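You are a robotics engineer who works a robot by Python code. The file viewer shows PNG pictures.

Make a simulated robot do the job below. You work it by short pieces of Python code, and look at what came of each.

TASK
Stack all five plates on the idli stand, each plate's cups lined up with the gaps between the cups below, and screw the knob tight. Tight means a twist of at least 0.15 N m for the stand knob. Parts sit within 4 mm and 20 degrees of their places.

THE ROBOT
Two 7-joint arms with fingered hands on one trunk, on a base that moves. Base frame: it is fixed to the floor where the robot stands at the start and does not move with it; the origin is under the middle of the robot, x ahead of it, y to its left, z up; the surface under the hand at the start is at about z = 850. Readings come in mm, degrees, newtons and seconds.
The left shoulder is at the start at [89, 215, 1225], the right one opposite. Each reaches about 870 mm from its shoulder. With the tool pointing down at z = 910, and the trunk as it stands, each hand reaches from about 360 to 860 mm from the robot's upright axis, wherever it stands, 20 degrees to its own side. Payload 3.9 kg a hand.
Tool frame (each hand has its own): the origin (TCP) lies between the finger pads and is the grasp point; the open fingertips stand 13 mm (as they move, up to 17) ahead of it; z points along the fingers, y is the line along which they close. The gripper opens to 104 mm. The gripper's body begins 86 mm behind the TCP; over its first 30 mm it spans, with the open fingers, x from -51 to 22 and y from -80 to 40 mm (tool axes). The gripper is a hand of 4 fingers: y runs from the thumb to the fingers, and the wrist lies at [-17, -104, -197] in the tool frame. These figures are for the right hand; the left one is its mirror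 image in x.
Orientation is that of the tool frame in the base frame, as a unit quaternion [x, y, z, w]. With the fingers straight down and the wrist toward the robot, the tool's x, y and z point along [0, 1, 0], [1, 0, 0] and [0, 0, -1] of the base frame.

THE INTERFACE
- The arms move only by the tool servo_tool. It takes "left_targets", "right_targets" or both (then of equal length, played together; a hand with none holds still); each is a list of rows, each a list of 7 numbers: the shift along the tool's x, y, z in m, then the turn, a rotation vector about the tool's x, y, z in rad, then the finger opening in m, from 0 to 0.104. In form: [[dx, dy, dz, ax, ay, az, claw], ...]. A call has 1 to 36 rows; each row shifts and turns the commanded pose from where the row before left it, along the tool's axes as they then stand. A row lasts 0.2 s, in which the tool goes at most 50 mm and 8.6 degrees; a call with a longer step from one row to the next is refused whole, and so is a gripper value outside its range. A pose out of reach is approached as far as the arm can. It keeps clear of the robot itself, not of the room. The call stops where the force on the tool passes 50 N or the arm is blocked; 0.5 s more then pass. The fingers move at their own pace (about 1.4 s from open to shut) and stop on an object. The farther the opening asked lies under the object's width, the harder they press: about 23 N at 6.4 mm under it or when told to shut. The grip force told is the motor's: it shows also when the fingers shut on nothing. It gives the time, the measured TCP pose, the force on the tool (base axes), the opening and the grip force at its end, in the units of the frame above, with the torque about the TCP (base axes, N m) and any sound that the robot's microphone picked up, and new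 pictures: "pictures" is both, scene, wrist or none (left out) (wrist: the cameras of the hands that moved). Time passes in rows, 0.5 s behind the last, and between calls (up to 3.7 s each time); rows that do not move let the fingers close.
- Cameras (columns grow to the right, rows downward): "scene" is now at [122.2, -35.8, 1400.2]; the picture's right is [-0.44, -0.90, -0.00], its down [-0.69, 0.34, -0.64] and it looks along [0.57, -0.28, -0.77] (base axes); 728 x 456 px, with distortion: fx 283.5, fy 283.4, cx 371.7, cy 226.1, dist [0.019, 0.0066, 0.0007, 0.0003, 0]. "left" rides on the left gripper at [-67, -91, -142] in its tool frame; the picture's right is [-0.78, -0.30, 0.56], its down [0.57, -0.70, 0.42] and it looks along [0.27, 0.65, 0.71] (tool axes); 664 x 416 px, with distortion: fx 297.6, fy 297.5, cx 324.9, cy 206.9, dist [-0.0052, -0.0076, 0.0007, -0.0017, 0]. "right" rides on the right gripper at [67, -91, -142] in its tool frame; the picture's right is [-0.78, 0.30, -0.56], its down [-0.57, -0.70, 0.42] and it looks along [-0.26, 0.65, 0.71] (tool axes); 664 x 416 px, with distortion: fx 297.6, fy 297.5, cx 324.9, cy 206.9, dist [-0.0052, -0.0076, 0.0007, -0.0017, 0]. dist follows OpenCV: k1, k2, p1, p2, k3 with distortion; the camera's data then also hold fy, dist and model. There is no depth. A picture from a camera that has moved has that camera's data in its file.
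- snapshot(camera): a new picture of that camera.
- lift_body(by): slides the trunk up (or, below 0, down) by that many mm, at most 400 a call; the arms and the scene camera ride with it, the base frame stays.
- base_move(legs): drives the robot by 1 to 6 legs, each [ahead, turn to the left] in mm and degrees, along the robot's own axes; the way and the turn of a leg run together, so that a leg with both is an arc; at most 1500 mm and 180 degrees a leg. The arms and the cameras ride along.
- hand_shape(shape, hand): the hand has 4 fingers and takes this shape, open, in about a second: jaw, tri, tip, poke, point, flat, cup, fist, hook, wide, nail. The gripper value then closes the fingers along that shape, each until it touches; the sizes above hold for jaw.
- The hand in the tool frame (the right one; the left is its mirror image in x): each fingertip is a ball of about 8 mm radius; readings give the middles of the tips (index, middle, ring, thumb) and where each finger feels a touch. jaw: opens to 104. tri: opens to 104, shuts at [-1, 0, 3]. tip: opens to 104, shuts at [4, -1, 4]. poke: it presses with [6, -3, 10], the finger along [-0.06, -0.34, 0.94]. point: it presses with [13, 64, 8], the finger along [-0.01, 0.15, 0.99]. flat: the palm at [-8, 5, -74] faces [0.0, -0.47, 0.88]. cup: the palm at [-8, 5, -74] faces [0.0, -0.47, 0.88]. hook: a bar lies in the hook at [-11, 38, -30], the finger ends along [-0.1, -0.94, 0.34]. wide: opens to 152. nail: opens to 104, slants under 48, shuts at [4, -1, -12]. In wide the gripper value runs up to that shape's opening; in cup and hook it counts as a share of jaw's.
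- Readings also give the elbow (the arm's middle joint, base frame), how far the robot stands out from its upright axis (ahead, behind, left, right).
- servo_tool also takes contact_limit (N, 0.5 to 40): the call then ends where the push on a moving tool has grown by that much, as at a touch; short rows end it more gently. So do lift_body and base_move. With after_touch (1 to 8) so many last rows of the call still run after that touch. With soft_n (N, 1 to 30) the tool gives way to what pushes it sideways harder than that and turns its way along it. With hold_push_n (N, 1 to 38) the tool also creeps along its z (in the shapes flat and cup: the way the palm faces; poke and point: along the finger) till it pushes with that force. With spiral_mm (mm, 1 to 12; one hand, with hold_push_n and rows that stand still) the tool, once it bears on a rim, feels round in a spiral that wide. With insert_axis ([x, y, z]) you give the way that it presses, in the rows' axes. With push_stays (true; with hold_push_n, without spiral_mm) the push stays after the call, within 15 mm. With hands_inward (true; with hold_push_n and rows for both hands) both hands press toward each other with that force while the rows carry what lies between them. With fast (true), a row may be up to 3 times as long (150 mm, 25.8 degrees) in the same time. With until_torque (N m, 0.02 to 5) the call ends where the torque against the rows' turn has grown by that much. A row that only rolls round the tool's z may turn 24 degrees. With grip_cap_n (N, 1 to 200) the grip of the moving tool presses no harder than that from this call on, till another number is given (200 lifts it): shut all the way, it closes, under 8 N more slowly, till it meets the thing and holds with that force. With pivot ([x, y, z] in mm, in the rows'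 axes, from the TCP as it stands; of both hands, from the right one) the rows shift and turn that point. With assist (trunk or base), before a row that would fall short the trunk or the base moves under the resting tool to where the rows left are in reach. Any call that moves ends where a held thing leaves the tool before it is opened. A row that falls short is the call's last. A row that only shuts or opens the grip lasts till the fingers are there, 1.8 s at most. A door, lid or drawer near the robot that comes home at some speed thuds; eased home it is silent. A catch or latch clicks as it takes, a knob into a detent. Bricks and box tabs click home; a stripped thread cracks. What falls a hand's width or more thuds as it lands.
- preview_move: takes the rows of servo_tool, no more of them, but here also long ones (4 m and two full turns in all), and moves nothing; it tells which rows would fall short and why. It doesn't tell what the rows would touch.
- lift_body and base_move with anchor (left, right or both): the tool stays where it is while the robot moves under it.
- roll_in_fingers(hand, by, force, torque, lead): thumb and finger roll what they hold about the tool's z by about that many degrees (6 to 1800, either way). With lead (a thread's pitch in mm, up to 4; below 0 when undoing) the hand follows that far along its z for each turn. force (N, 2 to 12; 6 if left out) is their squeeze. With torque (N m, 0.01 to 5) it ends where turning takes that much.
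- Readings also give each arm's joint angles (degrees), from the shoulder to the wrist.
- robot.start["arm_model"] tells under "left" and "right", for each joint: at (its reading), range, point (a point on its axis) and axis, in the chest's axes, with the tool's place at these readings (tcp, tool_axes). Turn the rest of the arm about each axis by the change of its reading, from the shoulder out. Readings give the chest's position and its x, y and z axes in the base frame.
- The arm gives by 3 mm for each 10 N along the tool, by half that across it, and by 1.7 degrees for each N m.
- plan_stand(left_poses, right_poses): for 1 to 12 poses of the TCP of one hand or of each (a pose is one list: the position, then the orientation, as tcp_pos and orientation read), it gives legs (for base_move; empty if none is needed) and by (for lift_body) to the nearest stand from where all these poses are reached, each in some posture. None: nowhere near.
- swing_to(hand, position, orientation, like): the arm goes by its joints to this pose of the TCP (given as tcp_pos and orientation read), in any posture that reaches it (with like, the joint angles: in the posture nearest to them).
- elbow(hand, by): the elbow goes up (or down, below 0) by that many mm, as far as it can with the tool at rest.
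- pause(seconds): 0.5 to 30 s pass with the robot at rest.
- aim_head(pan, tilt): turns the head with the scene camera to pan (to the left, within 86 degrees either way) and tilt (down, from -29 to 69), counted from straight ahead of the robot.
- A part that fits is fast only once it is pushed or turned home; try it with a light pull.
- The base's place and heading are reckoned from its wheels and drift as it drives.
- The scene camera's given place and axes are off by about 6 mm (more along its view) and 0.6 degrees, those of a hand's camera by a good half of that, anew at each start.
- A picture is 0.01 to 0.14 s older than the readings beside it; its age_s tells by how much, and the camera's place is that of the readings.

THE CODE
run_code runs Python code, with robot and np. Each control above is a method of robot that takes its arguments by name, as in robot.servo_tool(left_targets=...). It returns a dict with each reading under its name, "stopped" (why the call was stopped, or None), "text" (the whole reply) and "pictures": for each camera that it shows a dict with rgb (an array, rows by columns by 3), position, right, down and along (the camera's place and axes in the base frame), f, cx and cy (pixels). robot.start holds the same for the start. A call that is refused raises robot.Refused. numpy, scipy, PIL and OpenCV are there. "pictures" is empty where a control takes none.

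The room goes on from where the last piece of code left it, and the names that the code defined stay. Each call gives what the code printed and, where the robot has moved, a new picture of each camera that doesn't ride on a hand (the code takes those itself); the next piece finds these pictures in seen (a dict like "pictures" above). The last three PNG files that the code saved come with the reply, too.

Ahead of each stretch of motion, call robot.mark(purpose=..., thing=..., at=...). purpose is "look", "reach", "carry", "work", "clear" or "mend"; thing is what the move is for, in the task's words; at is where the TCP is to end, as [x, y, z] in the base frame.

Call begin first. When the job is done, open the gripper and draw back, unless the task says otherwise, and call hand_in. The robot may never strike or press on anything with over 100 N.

Request:
begin()

```text
The code runs in /workdir/runs/start0.
time: 0.0
left_tcp_pos: [601.5, -80.9, 1132.3]
left_orientation: [0.707, 0.707, -0.001, -0.001]
left_force: [0.4, -0.2, -0.5]
left_moment: [0.02, 0.04, 0.03]
left_grip_width: 103.8
left_grasp_force: 0.0
left_shape: jaw
left_fingertips: [[-11.1, 59.4, 3.1], [10.6, 59.5, 4.7], [35.1, 59.5, -0.4], [-0.7, -59.6, 1.6]]
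left_joint angles: [113.4, 36.0, -88.3, 75.1, -95.1, 72.0, -114.2]
left_elbow: [350.0, 243.4, 1354.8]
right_tcp_pos: [397.1, -458.1, 1182.7]
right_orientation: [0.707, 0.707, 0.0, 0.001]
right_force: [0.3, -0.4, -0.1]
right_moment: [0.02, -0.01, 0.01]
right_grip_width: 103.5
right_grasp_force: 0.1
right_shape: jaw
right_fingertips: [[12.0, 59.0, 2.9], [-10.9, 59.6, 3.6], [-34.8, 58.9, 0.5], [0.1, -59.8, 1.2]]
right_joint angles: [6.8, 59.4, 46.2, 128.9, 74.5, -115.1, 17.4]
right_elbow: [116.7, -479.5, 1073.9]
trunk travel left (down, up): [-650.0, 290.0]
robot x, y, heading: [-2.5, 0.3, 0.2]
stands out: [678.0, 235.0, 316.0, 554.0]
chest position: [0.6, -1.5, 1198.3]
chest axes: [[1.0, 0.0, -0.0002], [0.0, 1.0, 0.0002], [0.0002, -0.0002, 1.0]]
head pan, tilt: [-26.3, 50.5]
at 0 s; pictures: scene
```

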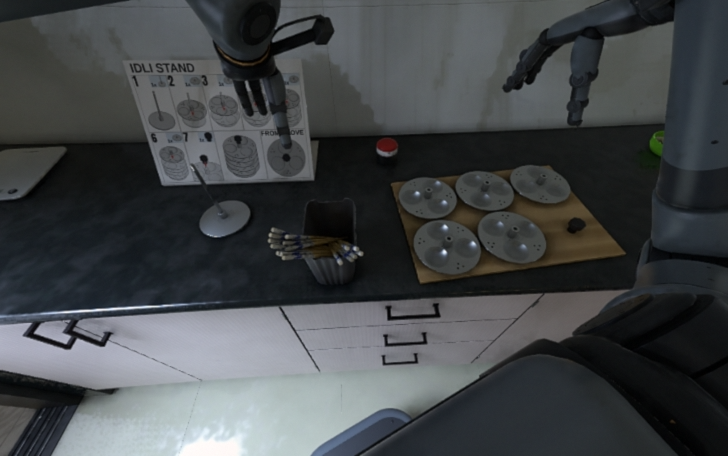

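```python
from PIL import Image
import cv2, json
print(robot.start.keys())
p=robot.start['pictures']['scene']
print({k:v for k,v in p.items() if k!='rgb'})
def save(p,name,box=None,s=2):
    im=Image.fromarray(np.asarray(p['rgb']).astype(np.uint8))
    if box: im=im.crop(box)
    im=im.resize((int(im.width*s),int(im.height*s)),Image.BICUBIC); im.save(name)
save(p,'a.png',(110,50,330,250),5)
l=robot.snapshot(camera='left'); r=robot.snapshot(camera='right')
print(l.keys())
L0=l['pictures']['left'];R0=r['pictures']['right']
print({k:v for k,v in L0.items() if k!='rgb'})
print({k:v for k,v in R0.items() if k!='rgb'})
save(L0,'l.png');save(R0,'r.png')
print(robot.start['arm_model'])
```

```text
dict_keys(['stopped', 'text', 'time', 'left_tcp_pos', 'left_orientation', 'left_force', 'left_moment', 'left_grip_width', 'left_grasp_force', 'left_shape', 'left_fingertips', 'left_joint angles', 'left_elbow', 'right_tcp_pos', 'right_orientation', 'right_force', 'right_moment', 'right_grip_width', 'right_grasp_force', 'right_shape', 'right_fingertips', 'right_joint angles', 'right_elbow', 'trunk travel left (down, up)', 'robot x, y, heading', 'stands out', 'chest position', 'chest axes', 'head pan, tilt', 'pictures', 'arm_model'])
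{'position': array([ 122.2,  -35.8, 1400.2]), 'right': array([-4.433e-01, -8.964e-01, -1.000e-04]), 'down': array([-0.6919,  0.3422, -0.6358]), 'along': array([ 0.5699, -0.2818, -0.7719]), 'f': 283.5, 'cx': 371.7, 'cy': 226.1, 'fy': 283.4, 'dist': array([0.019 , 0.0066, 0.0007, 0.0003, 0.    ]), 'model': 'radial', 'age_s': 0.04}
dict_keys(['stopped', 'text', 'taken', 'pictures'])
{'position': array([ 509. , -148.3, 1274. ]), 'right': array([-0.2965, -0.7757, -0.5572]), 'down': array([-0.701 ,  0.573 , -0.4246]), 'along': array([ 0.6487,  0.2647, -0.7137]), 'f': 297.6, 'cx': 324.9, 'cy': 206.9, 'fy': 297.5, 'dist': array([-0.0052, -0.0076,  0.0007, -0.0017,  0.    ]), 'model': 'radial', 'age_s': 0.045}
{'position': array([ 307.1, -390.9, 1323.5]), 'right': array([ 0.2958, -0.7757,  0.5574]), 'down': array([-0.7014, -0.5725, -0.4246]), 'along': array([ 0.6485, -0.2654, -0.7135]), 'f': 297.6, 'cx': 324.9, 'cy': 206.9, 'fy': 297.5, 'dist': array([-0.0052, -0.0076,  0.0007, -0.0017,  0.    ]), 'model': 'radial', 'age_s': 0.025}
{'left': {'at': [113.36, 36.01, -88.33, 75.14, -95.09, 72.03, -114.25], 'range': [[-66.0, 170.0], [-23.0, 147.0], [-147.0, 147.0], [2.0, 144.0], [-164.0, 164.0], [-115.0, 115.0], [-172.0, 172.0]], 'point': [[69.8, 153.7, 0.1], [88.6, 214.8, 27.5], [164.0, 231.9, 66.8], [348.4, 243.6, 154.8], [425.5, 161.9, 167.7], [496.1, -64.3, 131.4], [529.2, -64.3, 87.5]], 'axis': [[0.0001, -0.9554, -0.2954], [-0.3967, -0.2712, 0.877], [-0.8688, -0.1974, -0.454], [0.4051, 0.2437, -0.8812], [-0.4979, 0.8672, 0.0109], [0.7278, 0.4111, 0.5489], [-0.6021, 0.0, 0.7984]], 'slides': [False, False, False, False, False, False, False], 'tcp': [600.6, -81.2, -65.1], 'tool_axes': [[-0.0003, 1.0, -0.0002], [1.0, 0.0003, 0.0004], [0.0004, -0.0002, -1.0]]}, 'right': {'at': [6.8, 59.4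, 46.25, 128.89, 74.45, -115.1, 17.43], 'range': [[-66.0, 170.0], [-23.0, 147.0], [-147.0, 147.0], [2.0, 144.0], [-164.0, 164.0], [-115.0, 115.0], [-172.0, 172.0]], 'point': [[69.8, -153.3, 0.1], [72.2, -222.8, 0.3], [79.8, -297.4, -43.5], [116.4, -481.6, -124.7], [177.6, -478.3, -29.7], [293.0, -474.1, 180.5], [326.1, -474.1, 136.6]], 'axis': [[-0.0001, -0.9553, 0.2957], [-0.9929, -0.035, -0.1133], [0.0878, -0.8593, -0.5038], [-0.7724, -0.3782, 0.5103], [0.4345, 0.2714, 0.8588], [0.2393, -0.954, 0.1805], [0.602, -0.0001, -0.7985]], 'slides': [False, False, False, False, False, False, False], 'tcp': [397.5, -457.4, -16.1], 'tool_axes': [[-0.0001, 1.0, -0.0001], [1.0, 0.0001, 0.0002], [0.0002, -0.0001, -1.0]]}}
at 0 s; pictures: a.png, l.png, r.png
```

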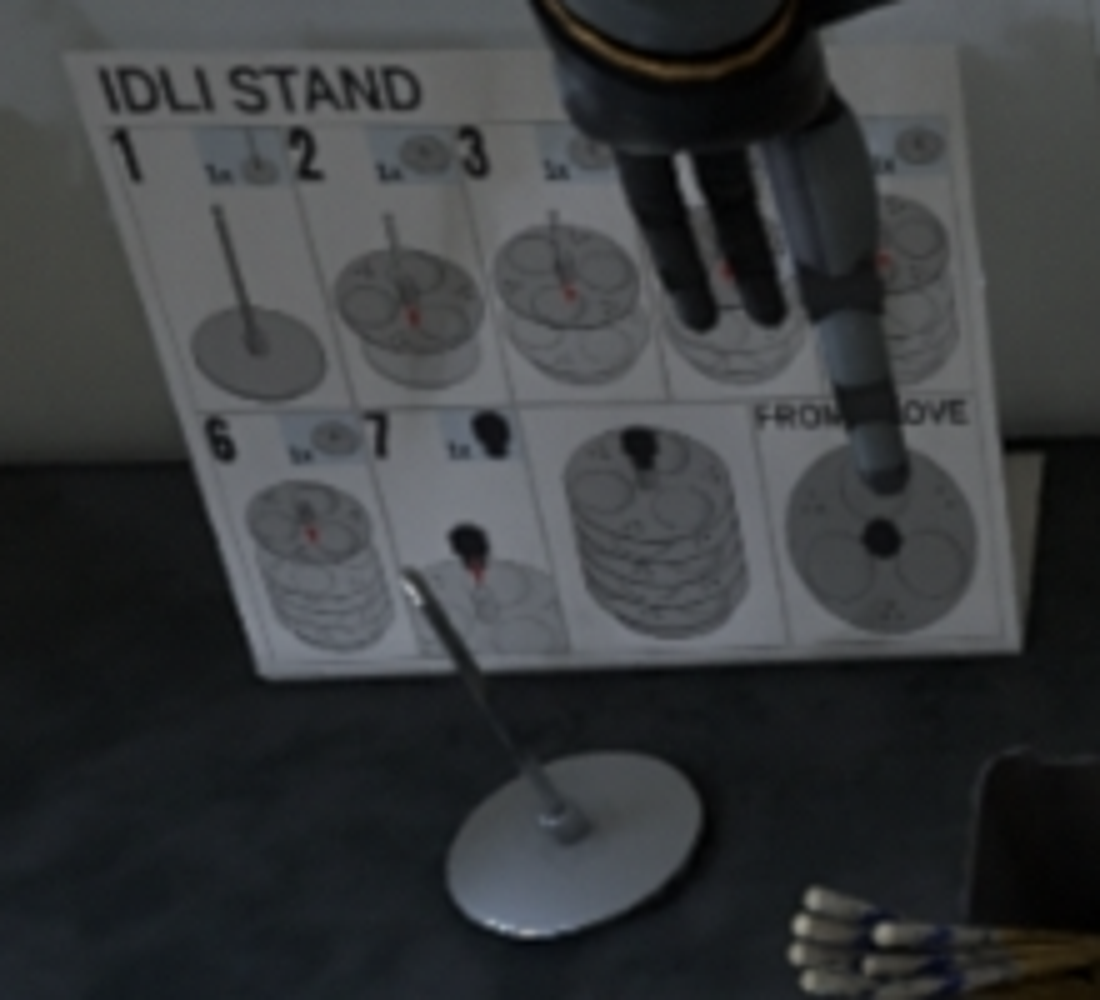

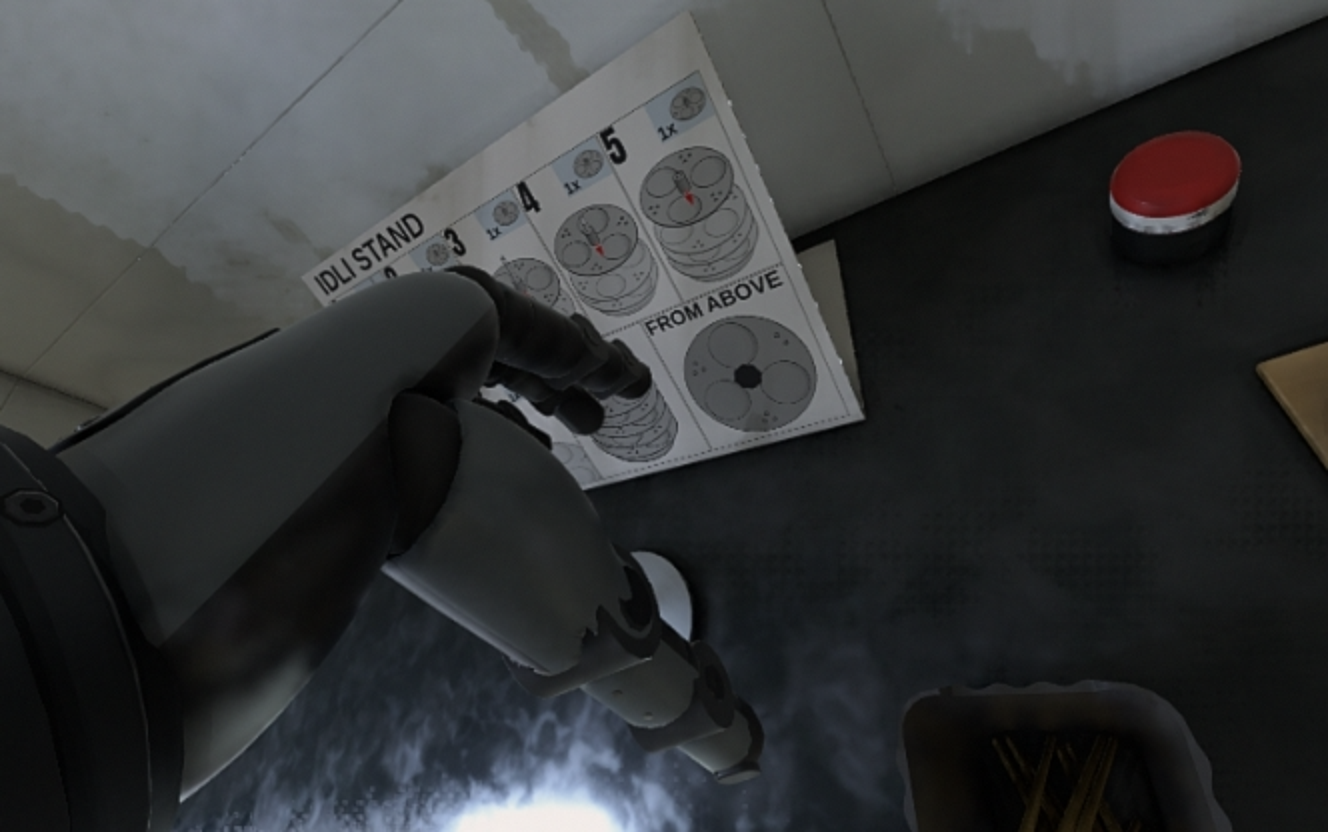

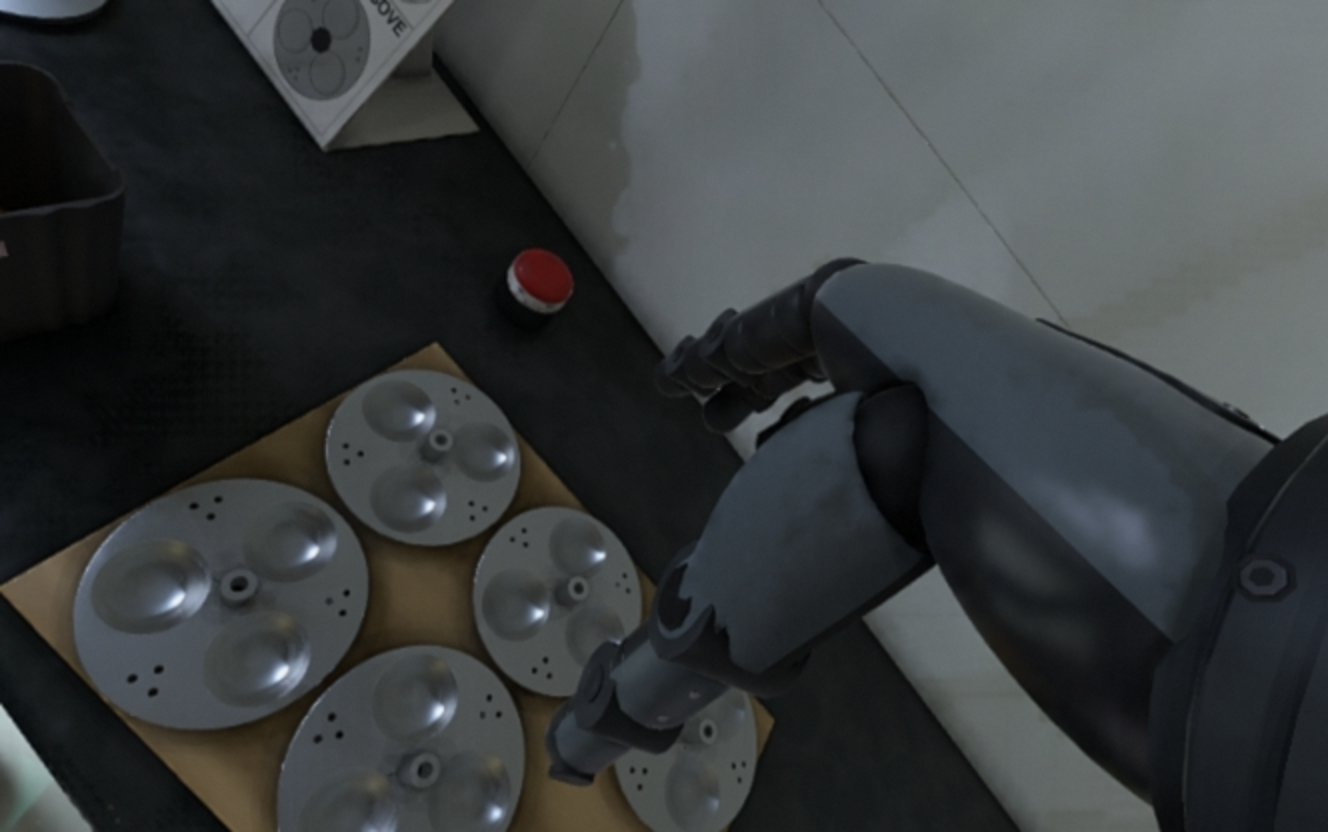

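```python
S0=robot.snapshot(camera='scene')['pictures']['scene']
def save(p,name,box=None,s=2,gain=1.0,gamma=1.0):
    a=np.asarray(p['rgb']).astype(np.float32)
    a=np.clip(255*(np.clip(a*gain/255,0,1))**gamma,0,255)
    im=Image.fromarray(a.astype(np.uint8))
    if box: im=im.crop(box)
    im=im.resize((int(im.width*s),int(im.height*s)),Image.BICUBIC); im.save(name)
def avg(cam,n=6):
    ps=[robot.snapshot(camera=cam)['pictures'][cam] for i in range(n)]
    p=dict(ps[-1]); p['rgb']=np.mean([np.asarray(q['rgb']).astype(np.float32) for q in ps],0); return p
S0=avg('scene');R0=avg('right');L0=avg('left')
save(S0,'a.png',(380,150,640,295),5,gamma=0.7)
save(R0,'r.png',(0,160,400,416),3.5,gamma=0.7)
save(L0,'l.png',(230,20,450,250),5,gamma=0.7)
```

```text
at 0 s; pictures: a.png, r.png, l.png
```

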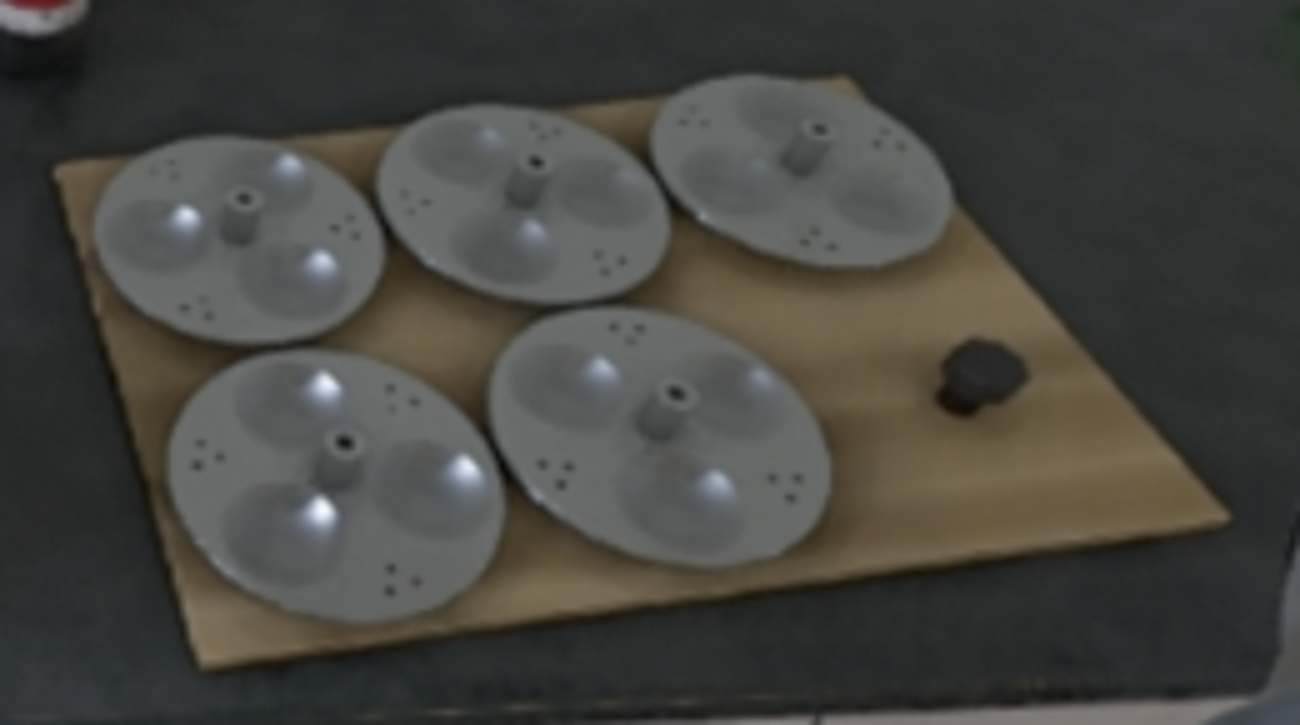

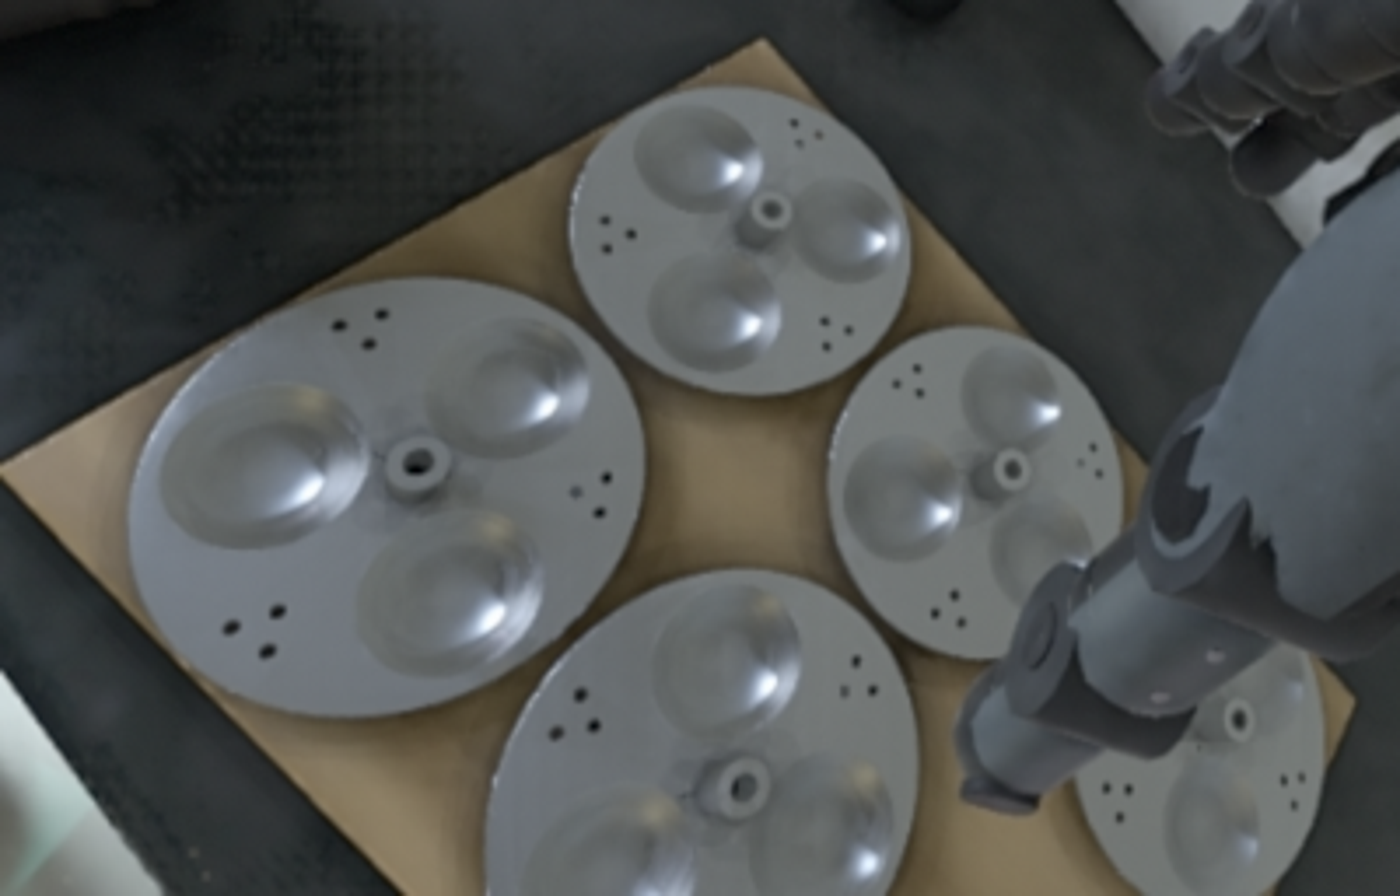

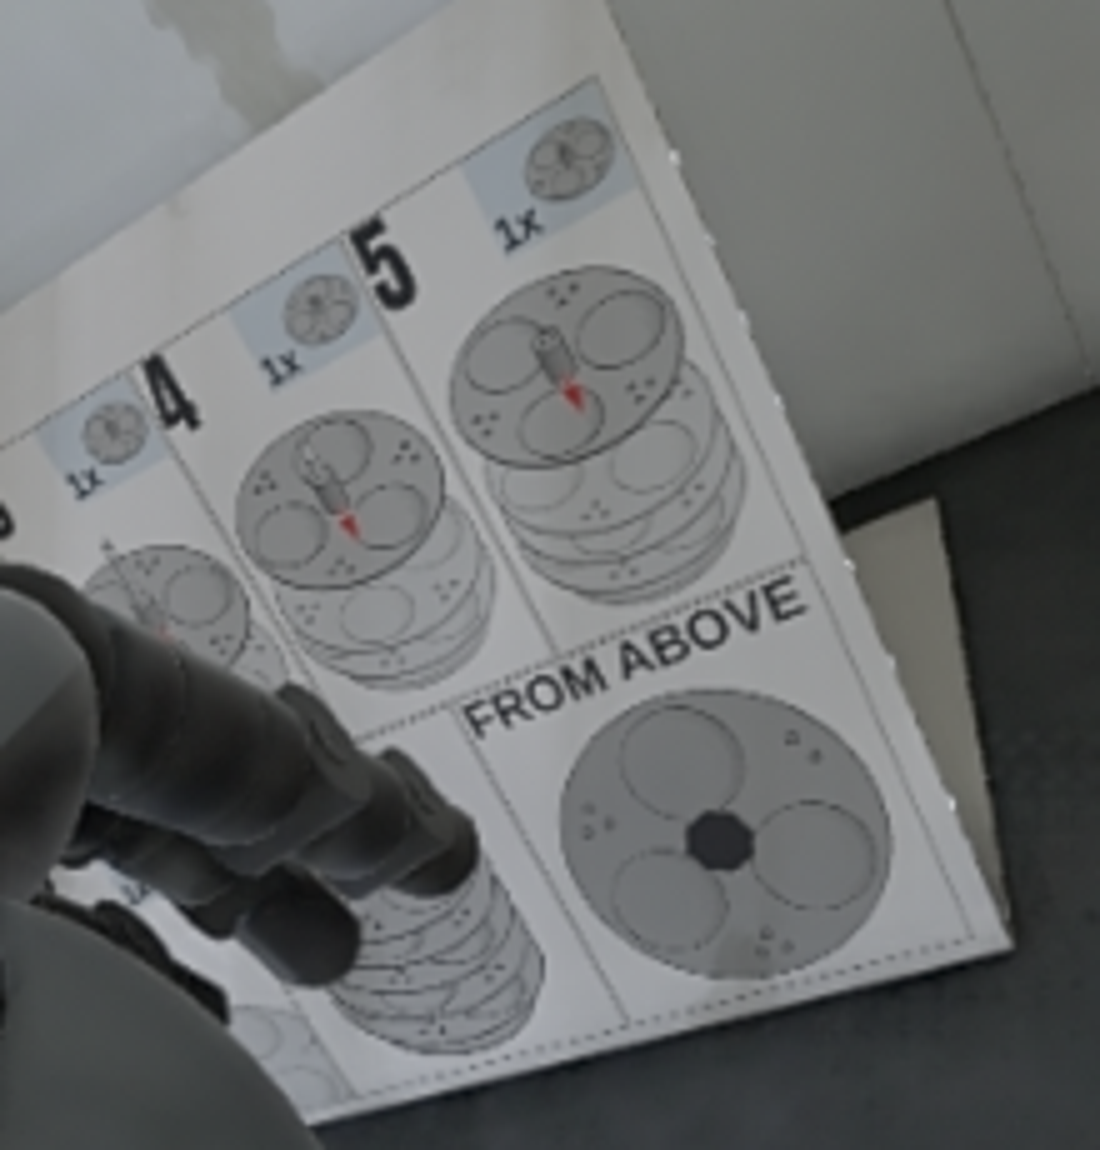

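```python
from scipy.spatial.transform import Rotation as Rot
from scipy.optimize import least_squares
np.set_printoptions(precision=2,suppress=True,linewidth=150)
def KD(p): return np.array([[p['f'],0,p['cx']],[0,p.get('fy',p['f']),p['cy']],[0,0,1.]]),np.asarray(p['dist'],float)
def Rc(p):
    M=np.array([p['right'],p['down'],p['along']],float).T
    u,s,vt=np.linalg.svd(M); return u@vt
def ray(p,uv):
    K,D=KD(p); n=cv2.undistortPoints(np.array([[uv]],float),K,D)[0,0]
    d=Rc(p)@np.array([n[0],n[1],1]); return np.array(p['position'],float),d/np.linalg.norm(d)
def proj(p,X):
    X=np.atleast_2d(np.asarray(X,float)); K,D=KD(p)
    Y=(X-np.array(p['position']))@Rc(p)
    return cv2.projectPoints(Y.reshape(-1,1,3),np.zeros(3),np.zeros(3),K,D)[0].reshape(-1,2)
def onz(p,uv,z):
    o,d=ray(p,uv); return o+d*(z-o[2])/d[2]
def tri(obs):
    A=np.zeros((3,3));b=np.zeros(3)
    rs=[ray(p,uv) for p,uv in obs]
    for o,d in rs:
        M=np.eye(3)-np.outer(d,d);A+=M;b+=M@o
    X=np.linalg.solve(A,b)
    return X,[np.linalg.norm(np.cross(X-o,d)) for o,d in rs]
def cp(xy,box,s): return (box[0]+xy[0]/s-0.5,box[1]+xy[1]/s-0.5)
sS=lambda xy:cp(xy,(380,150),5); sR=lambda xy:cp(xy,(0,160),3.5)
hs={'A':(243,199),'B':(535,162),'C':(819,129),'D':(344,442),'E':(675,393)}
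hr={'A':(771,210),'B':(1012,469),'C':(1238,719),'D':(418,461),'E':(743,787)}
for k in hs: print(k,*tri([(S0,sS(hs[k])),(R0,sR(hr[k]))]))
print('holes D')
for a,b in [((201,443),(382,315)),((197,465),(339,325)),((220,457),(369,344)),((391,389),(607,478)),((415,401),(600,513)),((391,569),(278,611)),((390,591),(231,628)),((416,581),(267,651))]:
    print(*tri([(S0,sS(a)),(R0,sR(b))]))
print('mat')
for a,b in [((54,168),(764,38)),((201,668),(0,466)),((845,76),(1356,700))]:
    print(*tri([(S0,sS(a)),(R0,sR(b))]))
save(S0,'a.png',(170,150,270,250),10,gamma=0.6)
save(S0,'b.png',(250,180,400,300),7,gamma=0.6)
save(S0,'c.png',(550,200,600,250),16,gamma=0.6)
```

```text
A [ 536.87 -398.89  903.9 ] [np.float64(2.626889318680157), np.float64(2.626889318680061)]
B [ 492.81 -548.09  904.8 ] [np.float64(3.2919564313864877), np.float64(3.29195643138642)]
C [ 447.8  -698.33  903.19] [np.float64(3.8407234679663156), np.float64(3.840723467966391)]
D [ 389.21 -354.06  900.18] [np.float64(2.9116510852149995), np.float64(2.9116510852149116)]
E [ 346.54 -504.92  898.7 ] [np.float64(3.0241016982236237), np.float64(3.024101698223612)]
holes D
[ 430.48 -309.88  876.52] [np.float64(2.8355299529403224), np.float64(2.8355299529403872)]
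[ 420.75 -301.67  876.06] [np.float64(2.7361402317358703), np.float64(2.736140231736098)]
[ 419.89 -313.43  876.27] [np.float64(2.815274774107087), np.float64(2.8152747741069275)]
[ 418.4  -408.47  875.9 ] [np.float64(3.175159854238366), np.float64(3.1751598542383297)]
[ 406.7  -413.57  876.62] [np.float64(2.872678293622002), np.float64(2.8726782936218638)]
[ 337.95 -348.11  872.88] [np.float64(3.0107708022393256), np.float64(3.01077080223929)]
[ 328.87 -340.63  873.4 ] [np.float64(2.895727028910467), np.float64(2.895727028910467)]
[ 327.54 -353.28  874.15] [np.float64(2.7509942738830624), np.float64(2.7509942738830224)]
mat
[ 638.   -347.13  864.82] [np.float64(2.955246363345491), np.float64(2.9552463633454606)]
[ 341.07 -255.2   856.02] [np.float64(3.544306167969784), np.float64(3.544306167970031)]
[ 499.79 -797.99  866.2 ] [np.float64(4.161119710585187), np.float64(4.161119710585395)]
at 0 s; pictures: a.png, b.png, c.png
```

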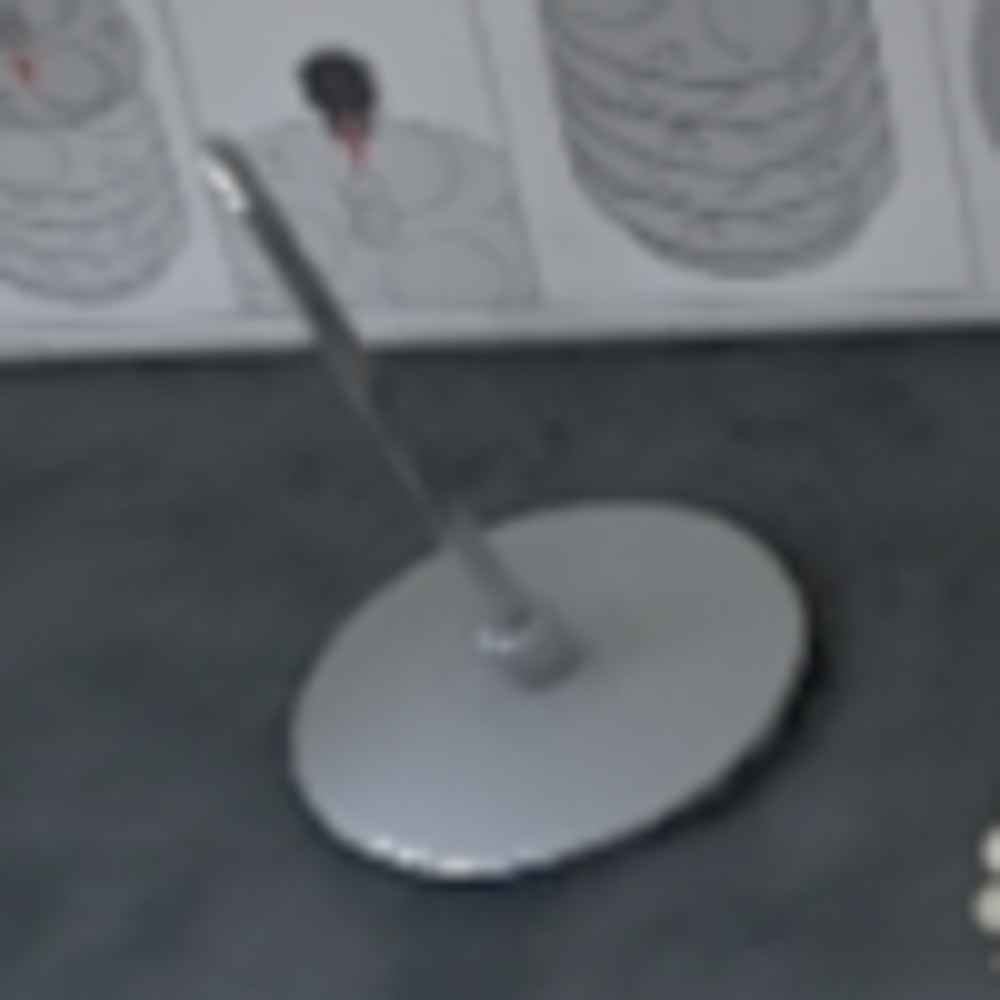

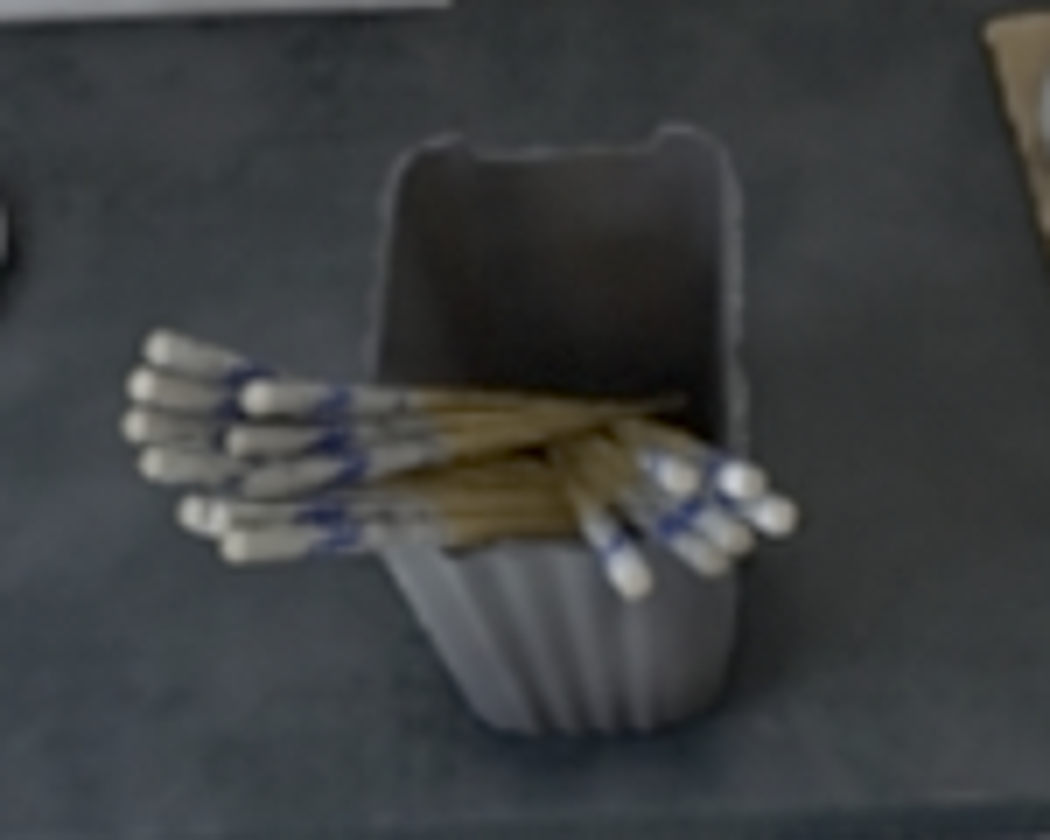

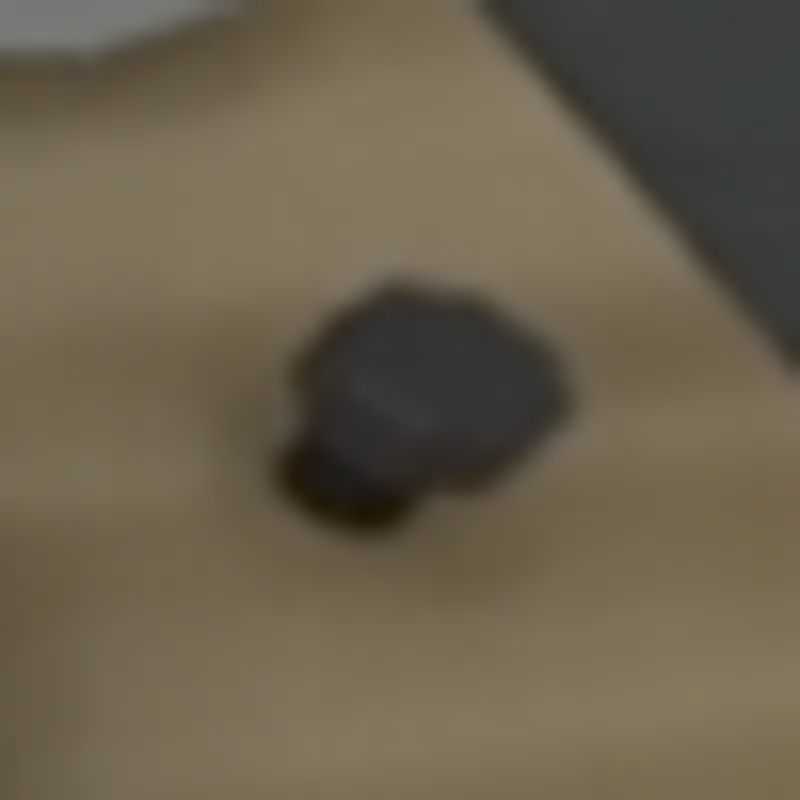

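```python
from scipy import ndimage as ndi
def gray(p): return np.asarray(p['rgb'],np.float32).mean(2)
def darkblob(p,uv,r=2.5,it=4):
    g=gray(p); u,v=uv
    R=int(np.ceil(r))+2
    for i in range(it):
        x0,y0=int(round(u)),int(round(v))
        yy,xx=np.mgrid[y0-R:y0+R+1,x0-R:x0+R+1]
        w=g[np.clip(yy,0,g.shape[0]-1),np.clip(xx,0,g.shape[1]-1)]; d=np.hypot(xx-u,yy-v)
        bg=np.median(w[(d>r)&(d<r+1.5)])
        ww=np.clip(bg-w-0.15*(bg-w[d<=r].min()),0,None)*np.clip(r+0.5-d,0,1)
        if ww.sum()<=0: break
        u,v=(ww*xx).sum()/ww.sum(),(ww*yy).sum()/ww.sum()
    return np.array([u,v])
holesS={'A':[(171,161),(154,172),(174,176),(350,219),(335,229),(355,235),(204,301),(185,308),(209,316)],
'B':[(533,126),(556,132),(540,138),(407,194),(426,203),(409,211),(599,256),(622,261),(605,271)],
'C':[(692,109),(684,121),(704,122),(884,131),(877,144),(900,147),(815,232),(805,243),(832,246)],
'D':[(201,443),(197,465),(220,457),(391,389),(415,401),(393,409),(391,569),(390,591),(416,581)],
'E':[(614,327),(639,328),(630,340),(542,464),(569,467),(561,484),(772,480),(798,479),(791,496)]}
holesR={'A':[(794,123),(819,134),(799,144),(605,219),(631,233),(607,248),(825,321),(849,330),(826,347)],
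'B':[(917,368),(896,384),(920,393),(1093,447),(1081,463),(1099,473),(955,595),(935,613),(961,622)],
'C':[(1106,788),(1129,789),(1119,818),(1284,780),(1301,777),(1294,804)],
'D':[(382,315),(339,325),(369,344),(607,478),(576,492),(600,513),(278,611),(231,628),(267,651)],
'E':[(580,695),(594,725),(556,733),(856,661),(844,691),(872,690)]}
obsS={k:[darkblob(S0,sS(a),1.5) for a in v] for k,v in holesS.items()}
obsR={k:[darkblob(R0,sR(a),2.5) for a in v] for k,v in holesR.items()}
hubS={k:darkblob(S0,sS(a),1.8) for k,a in hs.items()}
hubR={k:darkblob(R0,sR(a),3) for k,a in hr.items()}
for k in 'ABCDE':
    P=np.array([onz(R0,uv,875) for uv in obsR[k]]); h=onz(R0,hubR[k],901)
    Q=np.array([onz(S0,uv,875) for uv in obsS[k]]); 
    c=Q.mean(0); print(k,'scene c',c,'hub',onz(S0,hubS[k],901))
    print('  r',np.hypot(*(Q-c)[:,:2].T),'\n  a',np.degrees(np.arctan2((Q-c)[:,1],(Q-c)[:,0]))%120)
    c=P.mean(0) if len(P)==9 else h
    print('  R c',c,h,'\n  r',np.hypot(*(P-c)[:,:2].T),'\n  a',np.degrees(np.arctan2((P-c)[:,1],(P-c)[:,0]))%120)
sT=lambda xy:cp(xy,(170,150),10)
rim=[(293,740),(330,630),(440,545),(560,505),(650,500),(750,530),(806,620),(780,710),(700,790),(580,855),(460,878),(350,845),(305,790)]
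for z in (850,856,862):
    P=np.array([onz(S0,sT(a),z) for a in rim])
    f=least_squares(lambda x:np.hypot(P[:,0]-x[0],P[:,1]-x[1])-x[2],[*P.mean(0)[:2],50]);print(z,f.x,f.fun.std())
    o,d=ray(S0,sT((218,150))); t=((f.x[:2]-o[:2])@d[:2])/(d[:2]@d[:2]); print(' tip',o+t*d)
    o,d=ray(S0,sT((512,625))); t=((f.x[:2]-o[:2])@d[:2])/(d[:2]@d[:2]); print(' collar top',o+t*d)
```

```text
A scene c [ 537.09 -402.79  875.  ] hub [ 535.83 -401.52  901.  ]
  r [62.37 62.45 52.82 62.03 51.88 61.74 52.93 62.99 62.33] 
  a [ 1.85 13.26  6.25 14.1   7.13  1.98  8.34  2.16 13.75]
  R c [ 542.38 -398.55  875.  ] [ 541.51 -398.38  901.  ] 
  r [61.76 62.33 52.44 61.89 52.06 62.04 51.82 61.84 61.98] 
  a [14.05  2.12  7.93  2.29  8.35 14.15  8.02 14.07  1.9 ]
B scene c [ 492.59 -554.16  875.  ] hub [ 491.57 -552.86  901.  ]
  r [62.19 62.2  54.22 61.88 51.84 62.18 51.99 61.89 62.51] 
  a [73.58 61.98 67.17 61.67 68.27 73.91 67.08 73.1  60.85]
  R c [ 498.33 -549.52  875.  ] [ 497.64 -549.06  901.  ] 
  r [61.82 62.23 51.9  62.17 52.45 62.11 52.21 62.15 62.06] 
  a [62.06 73.97 68.19 74.14 68.28 61.95 67.77 62.03 73.85]
C scene c [ 446.15 -704.84  875.  ] hub [ 445.21 -703.13  901.  ]
  r [62.44 61.78 51.88 63.25 51.49 62.38 52.82 62.37 63.48] 
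  a [15.54 28.28 22.43 29.02 22.37 16.98 22.03 16.31 27.97]
  R c [ 451.88 -698.95  901.  ] [ 451.88 -698.95  901.  ] 
  r [61.16 51.39 61.16 53.02 63.01 63.07] 
  a [16.93 23.17 29.28 23.87 29.7  17.77]
D scene c [ 385.94 -355.31  875.  ] hub [ 385.3  -354.42  901.  ]
  r [61.15 61.59 51.51 61.8  62.35 51.2  52.33 62.05 61.62] 
  a [46.63 58.39 52.1  58.78 47.   52.79 51.84 46.53 58.54]
  R c [ 391.7 -353.4  875. ] [ 389.9  -353.88  901.  ] 
  r [61.74 61.7  51.8  61.54 51.85 61.68 51.86 61.76 61.76] 
  a [47.06 58.96 52.97 59.03 53.22 47.02 53.07 47.09 59.09]
E scene c [ 342.71 -505.94  875.  ] hub [ 342.31 -504.68  901.  ]
  r [62.29 62.01 53.49 62.02 51.93 62.32 51.83 61.62 61.78] 
  a [94.9  83.53 89.12 84.11 89.91 95.65 89.24 95.13 82.99]
  R c [ 348.11 -501.75  901.  ] [ 348.11 -501.75  901.  ] 
  r [59.9  49.81 59.8  63.55 53.86 63.9 ] 
  a [82.89 88.85 95.27 94.91 88.81 82.95]
850 [723.44  88.41  63.12] 1.1743652367616297
 tip [ 723.02   90.4  1018.39]
 collar top [723.04  90.3  870.16]
856 [716.88  87.06  62.44] 1.1615586365788395
 tip [ 716.47   89.02 1022.56]
 collar top [716.49  88.92 875.94]
862 [710.32  85.7   61.75] 1.1487520363960282
 tip [ 709.91   87.65 1026.72]
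 collar top [709.94  87.55 881.72]
at 0 s; pictures: none, as the robot has not moved
```

```python
sB=lambda xy:cp(xy,(250,180),7)
for n,a in [('holder base L',(490,728)),('holder base R',(715,715))]: print(n,onz(S0,sB(a),850))
for z in (950,980,1000):
    print(z,[onz(S0,sB(a),z).round(0) for a in [(400,160),(725,150),(745,540),(385,550)]])
for z in (1050,1080,1100):
    print(z,[onz(S0,sB(a),z).round(0) for a in [(160,345),(135,425),(235,548),(632,580),(778,515),(740,478)]])
# holder rim far right corner in several cams
print(tri([(S0,sB((715,140))),(R0,(121/2,185/2))]), tri([(S0,sB((410,150))),(L0,(910/2,705/2))]))
print('counter edge',[onz(S0,uv,850).round(0) for uv in [(0,316),(280,299),(600,285)]])
print('wall edge',[onz(S0,uv,850).round(0) for uv in [(0,144),(340,138),(600,126)]])
print('card',[onz(S0,uv,850).round(0) for uv in [(162,186),(314,180)]])
print('card top',tri([(S0,(301,59)),(L0,(688/2,12/2))]),tri([(S0,(123,60)),(L0,(301/2,276/2))]),tri([(S0,(314.3,180.3)),(L0,(864/2,419/2)),(R0,(325/2,150/2))]))
sK=lambda xy:cp(xy,(550,200),16)
print('knob base',onz(S0,sK((350,480)),857))
AM=robot.start['arm_model']
def fk(side,q,chest=np.array([0.6,-1.5,1198.3]),pts=False):
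    m=AM[side]; R=np.eye(3); t=np.zeros(3); P=[]
    for i in range(7):
        a=np.array(m['axis'][i]);a=a/np.linalg.norm(a);p=np.array(m['point'][i])
        P.append(R@p+t+chest)
        Ri=Rot.from_rotvec(a*np.radians(q[i]-m['at'][i])).as_matrix()
        t=t+R@(p-Ri@p); R=R@Ri
    T=R@np.array(m['tcp'])+t+chest; Rt=R@np.array(m['tool_axes']).T
    return (T,Rt,np.array(P)) if pts else (T,Rt)
def Rtool(psi,tilt,side='right',pitch=0):
    R0_=np.array([[0,1,0],[1,0,0],[0,0,-1.]]).T
    s=1 if side=='right' else -1
    return Rot.from_euler('z',psi,degrees=True).as_matrix()@Rot.from_euler('y',-pitch,degrees=True).as_matrix()@Rot.from_euler('x',s*tilt,degrees=True).as_matrix()@R0_
print(Rtool(0,30))
def ik(side,T,R,q0,w=0.02,chest=np.array([0.6,-1.5,1198.3])):
    rg=np.array(AM[side]['range']);q0=np.clip(q0,rg[:,0]+.5,rg[:,1]-.5)
    def f(q):
        t,r=fk(side,q,chest); return np.r_[t-T,np.degrees(Rot.from_matrix(r@R.T).as_rotvec())*3,w*(q-q0)]
    s=least_squares(f,q0,bounds=(rg[:,0],rg[:,1])); return s.x,np.linalg.norm(s.fun[:6])
qR=np.array(robot.start['right_joint angles'])
for n,T in [('D',(390,-354,891)),('E',(347,-502,891)),('A',(540,-399,891)),('C',(450,-700,891)),('top',(717,87,1060)),('bot',(717,87,892))]:
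    for psi in (-60,-30,0,30,60):
        q,e=ik('right',np.array(T),Rtool(psi,30),qR); print(n,psi,q.round(0),round(e,1),fk('right',q,pts=True)[2][3].round(0))
```

```text
holder base L [434.79 -65.01 850.  ]
holder base R [ 408.13 -128.76  850.  ]
950 [array([ 579., -102.,  950.]), array([ 538., -195.,  950.]), array([ 401., -140.,  950.]), array([441., -52., 950.])]
980 [array([549., -97., 980.]), array([ 510., -185.,  980.]), array([ 382., -133.,  980.]), array([420., -51., 980.])]
1000 [array([ 528.,  -94., 1000.]), array([ 492., -177., 1000.]), array([ 370., -129., 1000.]), array([ 405.,  -51., 1000.])]
1050 [array([ 446.,  -20., 1050.]), array([ 426.,  -10., 1050.]), array([ 384.,  -21., 1050.]), array([ 340.,  -92., 1050.]), array([ 342., -126., 1050.]), array([ 354., -123., 1050.])]
1080 [array([ 418.,  -21., 1080.]), array([ 400.,  -12., 1080.]), array([ 362.,  -22., 1080.]), array([ 322.,  -87., 1080.]), array([ 323., -118., 1080.]), array([ 334., -115., 1080.])]
1100 [array([ 399.,  -22., 1100.]), array([ 382.,  -13., 1100.]), array([ 347.,  -23., 1100.]), array([ 309.,  -84., 1100.]), array([ 310., -113., 1100.]), array([ 321., -110., 1100.])]
(array([ 515.77, -182.  ,  984.33]), [np.float64(3.430802464060817), np.float64(3.4308024640607067)]) (array([551.79, -98.96, 980.87]), [np.float64(2.249162950929534), np.float64(2.249162950929543)])
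counter edge [array([645., 502., 850.]), array([437.,  20., 850.]), array([ 170., -598.,  850.])]
wall edge [array([1339.,  653.,  850.]), array([ 921., -312.,  850.]), array([  581., -1144.,   850.])]
card [array([921., 227., 850.]), array([ 758., -163.,  850.])]
card top (array([ 774.91, -191.37, 1161.29]), [np.float64(1.7441408373147322), np.float64(1.7441408373149867)]) (array([1024.84,  158.39, 1124.59]), [np.float64(1.492406458790545), np.float64(1.4924064587907762)]) (array([ 752.15, -158.26,  857.35]), [np.float64(5.120134523881634), np.float64(5.31641115333185), np.float64(3.1994302270730617)])
knob base [ 298.73 -664.59  857.  ]
[[ 0.    1.    0.  ]
 [ 0.87  0.    0.5 ]
 [ 0.5   0.   -0.87]]
D -60 [-35.   4.  -1. 144. -11. -67.  66.] 0.0 [ -77. -232.  945.]
D -30 [-30.   7.  18. 143.  31. -72.  28.] 0.0 [ -57. -260.  937.]
D 0 [-22.  19.  28. 132.  63. -84.   4.] 0.0 [ -19. -329.  941.]
D 30 [ -10.   29.   28.  118.   80. -100.  -16.] 0.0 [  43. -376.  952.]
D 60 [   2.   36.   20.  105.   88. -115.  -34.] 0.0 [ 107. -402.  971.]
E -60 [-20.  -4.  39. 137.  20. -74.  33.] 0.0 [  -9. -220.  918.]
E -30 [-20.  11.  48. 127.  54. -83.   9.] 0.0 [ -15. -298.  929.]
E 0 [-14.  25.  50. 112.  74. -97. -13.] 0.0 [  16. -365.  950.]
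E 30 [  -6.   37.   43.   95.   84. -112.  -33.] 0.0 [  64. -414.  978.]
E 60 [  -2.   56.   23.   83.  100. -115.  -54.] 0.0 [  88. -470. 1044.]
A -60 [ -5.  16.   5. 118.  -3. -73.  71.] 0.0 [  74. -309.  920.]
A -30 [ -3.  21.  17. 116.  31. -71.  35.] 0.0 [  83. -337.  931.]
A 0 [  4.  31.  21. 102.  61. -80.   4.] 0.0 [ 121. -382.  960.]
A 30 [ 19.  37.  19.  81.  74. -98. -24.] 0.0 [ 193. -397.  996.]
A 60 [  38.   39.   10.   54.   74. -114.  -52.] 0.0 [ 271. -386. 1052.]
C -60 [ -1.  33.  44.  89.  36. -65.  31.] 0.0 [  88. -400.  967.]
C -30 [  4.  48.  44.  68.  65. -75.  -6.] 0.0 [ 112. -451. 1021.]
C 0 [ 31.  68.  14.  21.  88. -85. -47.] 11.7 [ 198. -482. 1137.]
C 30 [ 37.  68.   1.  20.  90. -94. -68.] 51.0 [ 216. -476. 1148.]
C 60 [  45.   68.  -20.   20.   91. -101.  -91.] 75.9 [ 242. -463. 1158.]
top -60 [ 70.  -6. -38.  56.  -3. -96. 118.] 0.0 [ 340. -115. 1107.]
top -30 [ 59.  -1. -30.  72.   2. -83.  87.] 0.0 [ 332. -156. 1064.]
top 0 [ 58.   1. -20.  73.  23. -75.  51.] 0.0 [ 336. -172. 1065.]
top 30 [ 70.   3. -11.  52.  49. -76.  12.] 0.0 [ 362. -166. 1124.]
top 60 [ 89.   8. -32.  21.  90. -75. -24.] 28.3 [ 374. -151. 1220.]
bot -60 [ 58. -10. -46.  43.  -9. -79. 128.] 0.1 [ 308. -110. 1054.]
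bot -30 [ 45.  -6. -33.  61. -10. -63.  91.] 0.0 [ 285. -150. 1006.]
bot 0 [ 45.  -5. -20.  62.  14. -56.  44.] 0.0 [ 292. -157. 1011.]
bot 30 [ 64.  -2. -12.  36.  50. -59.  -3.] 0.1 [ 345. -152. 1089.]
bot 60 [ 76.   4. -38.  21.  91. -62. -33.] 40.5 [ 365. -152. 1146.]
at 0 s; pictures: none, as the robot has not moved
```

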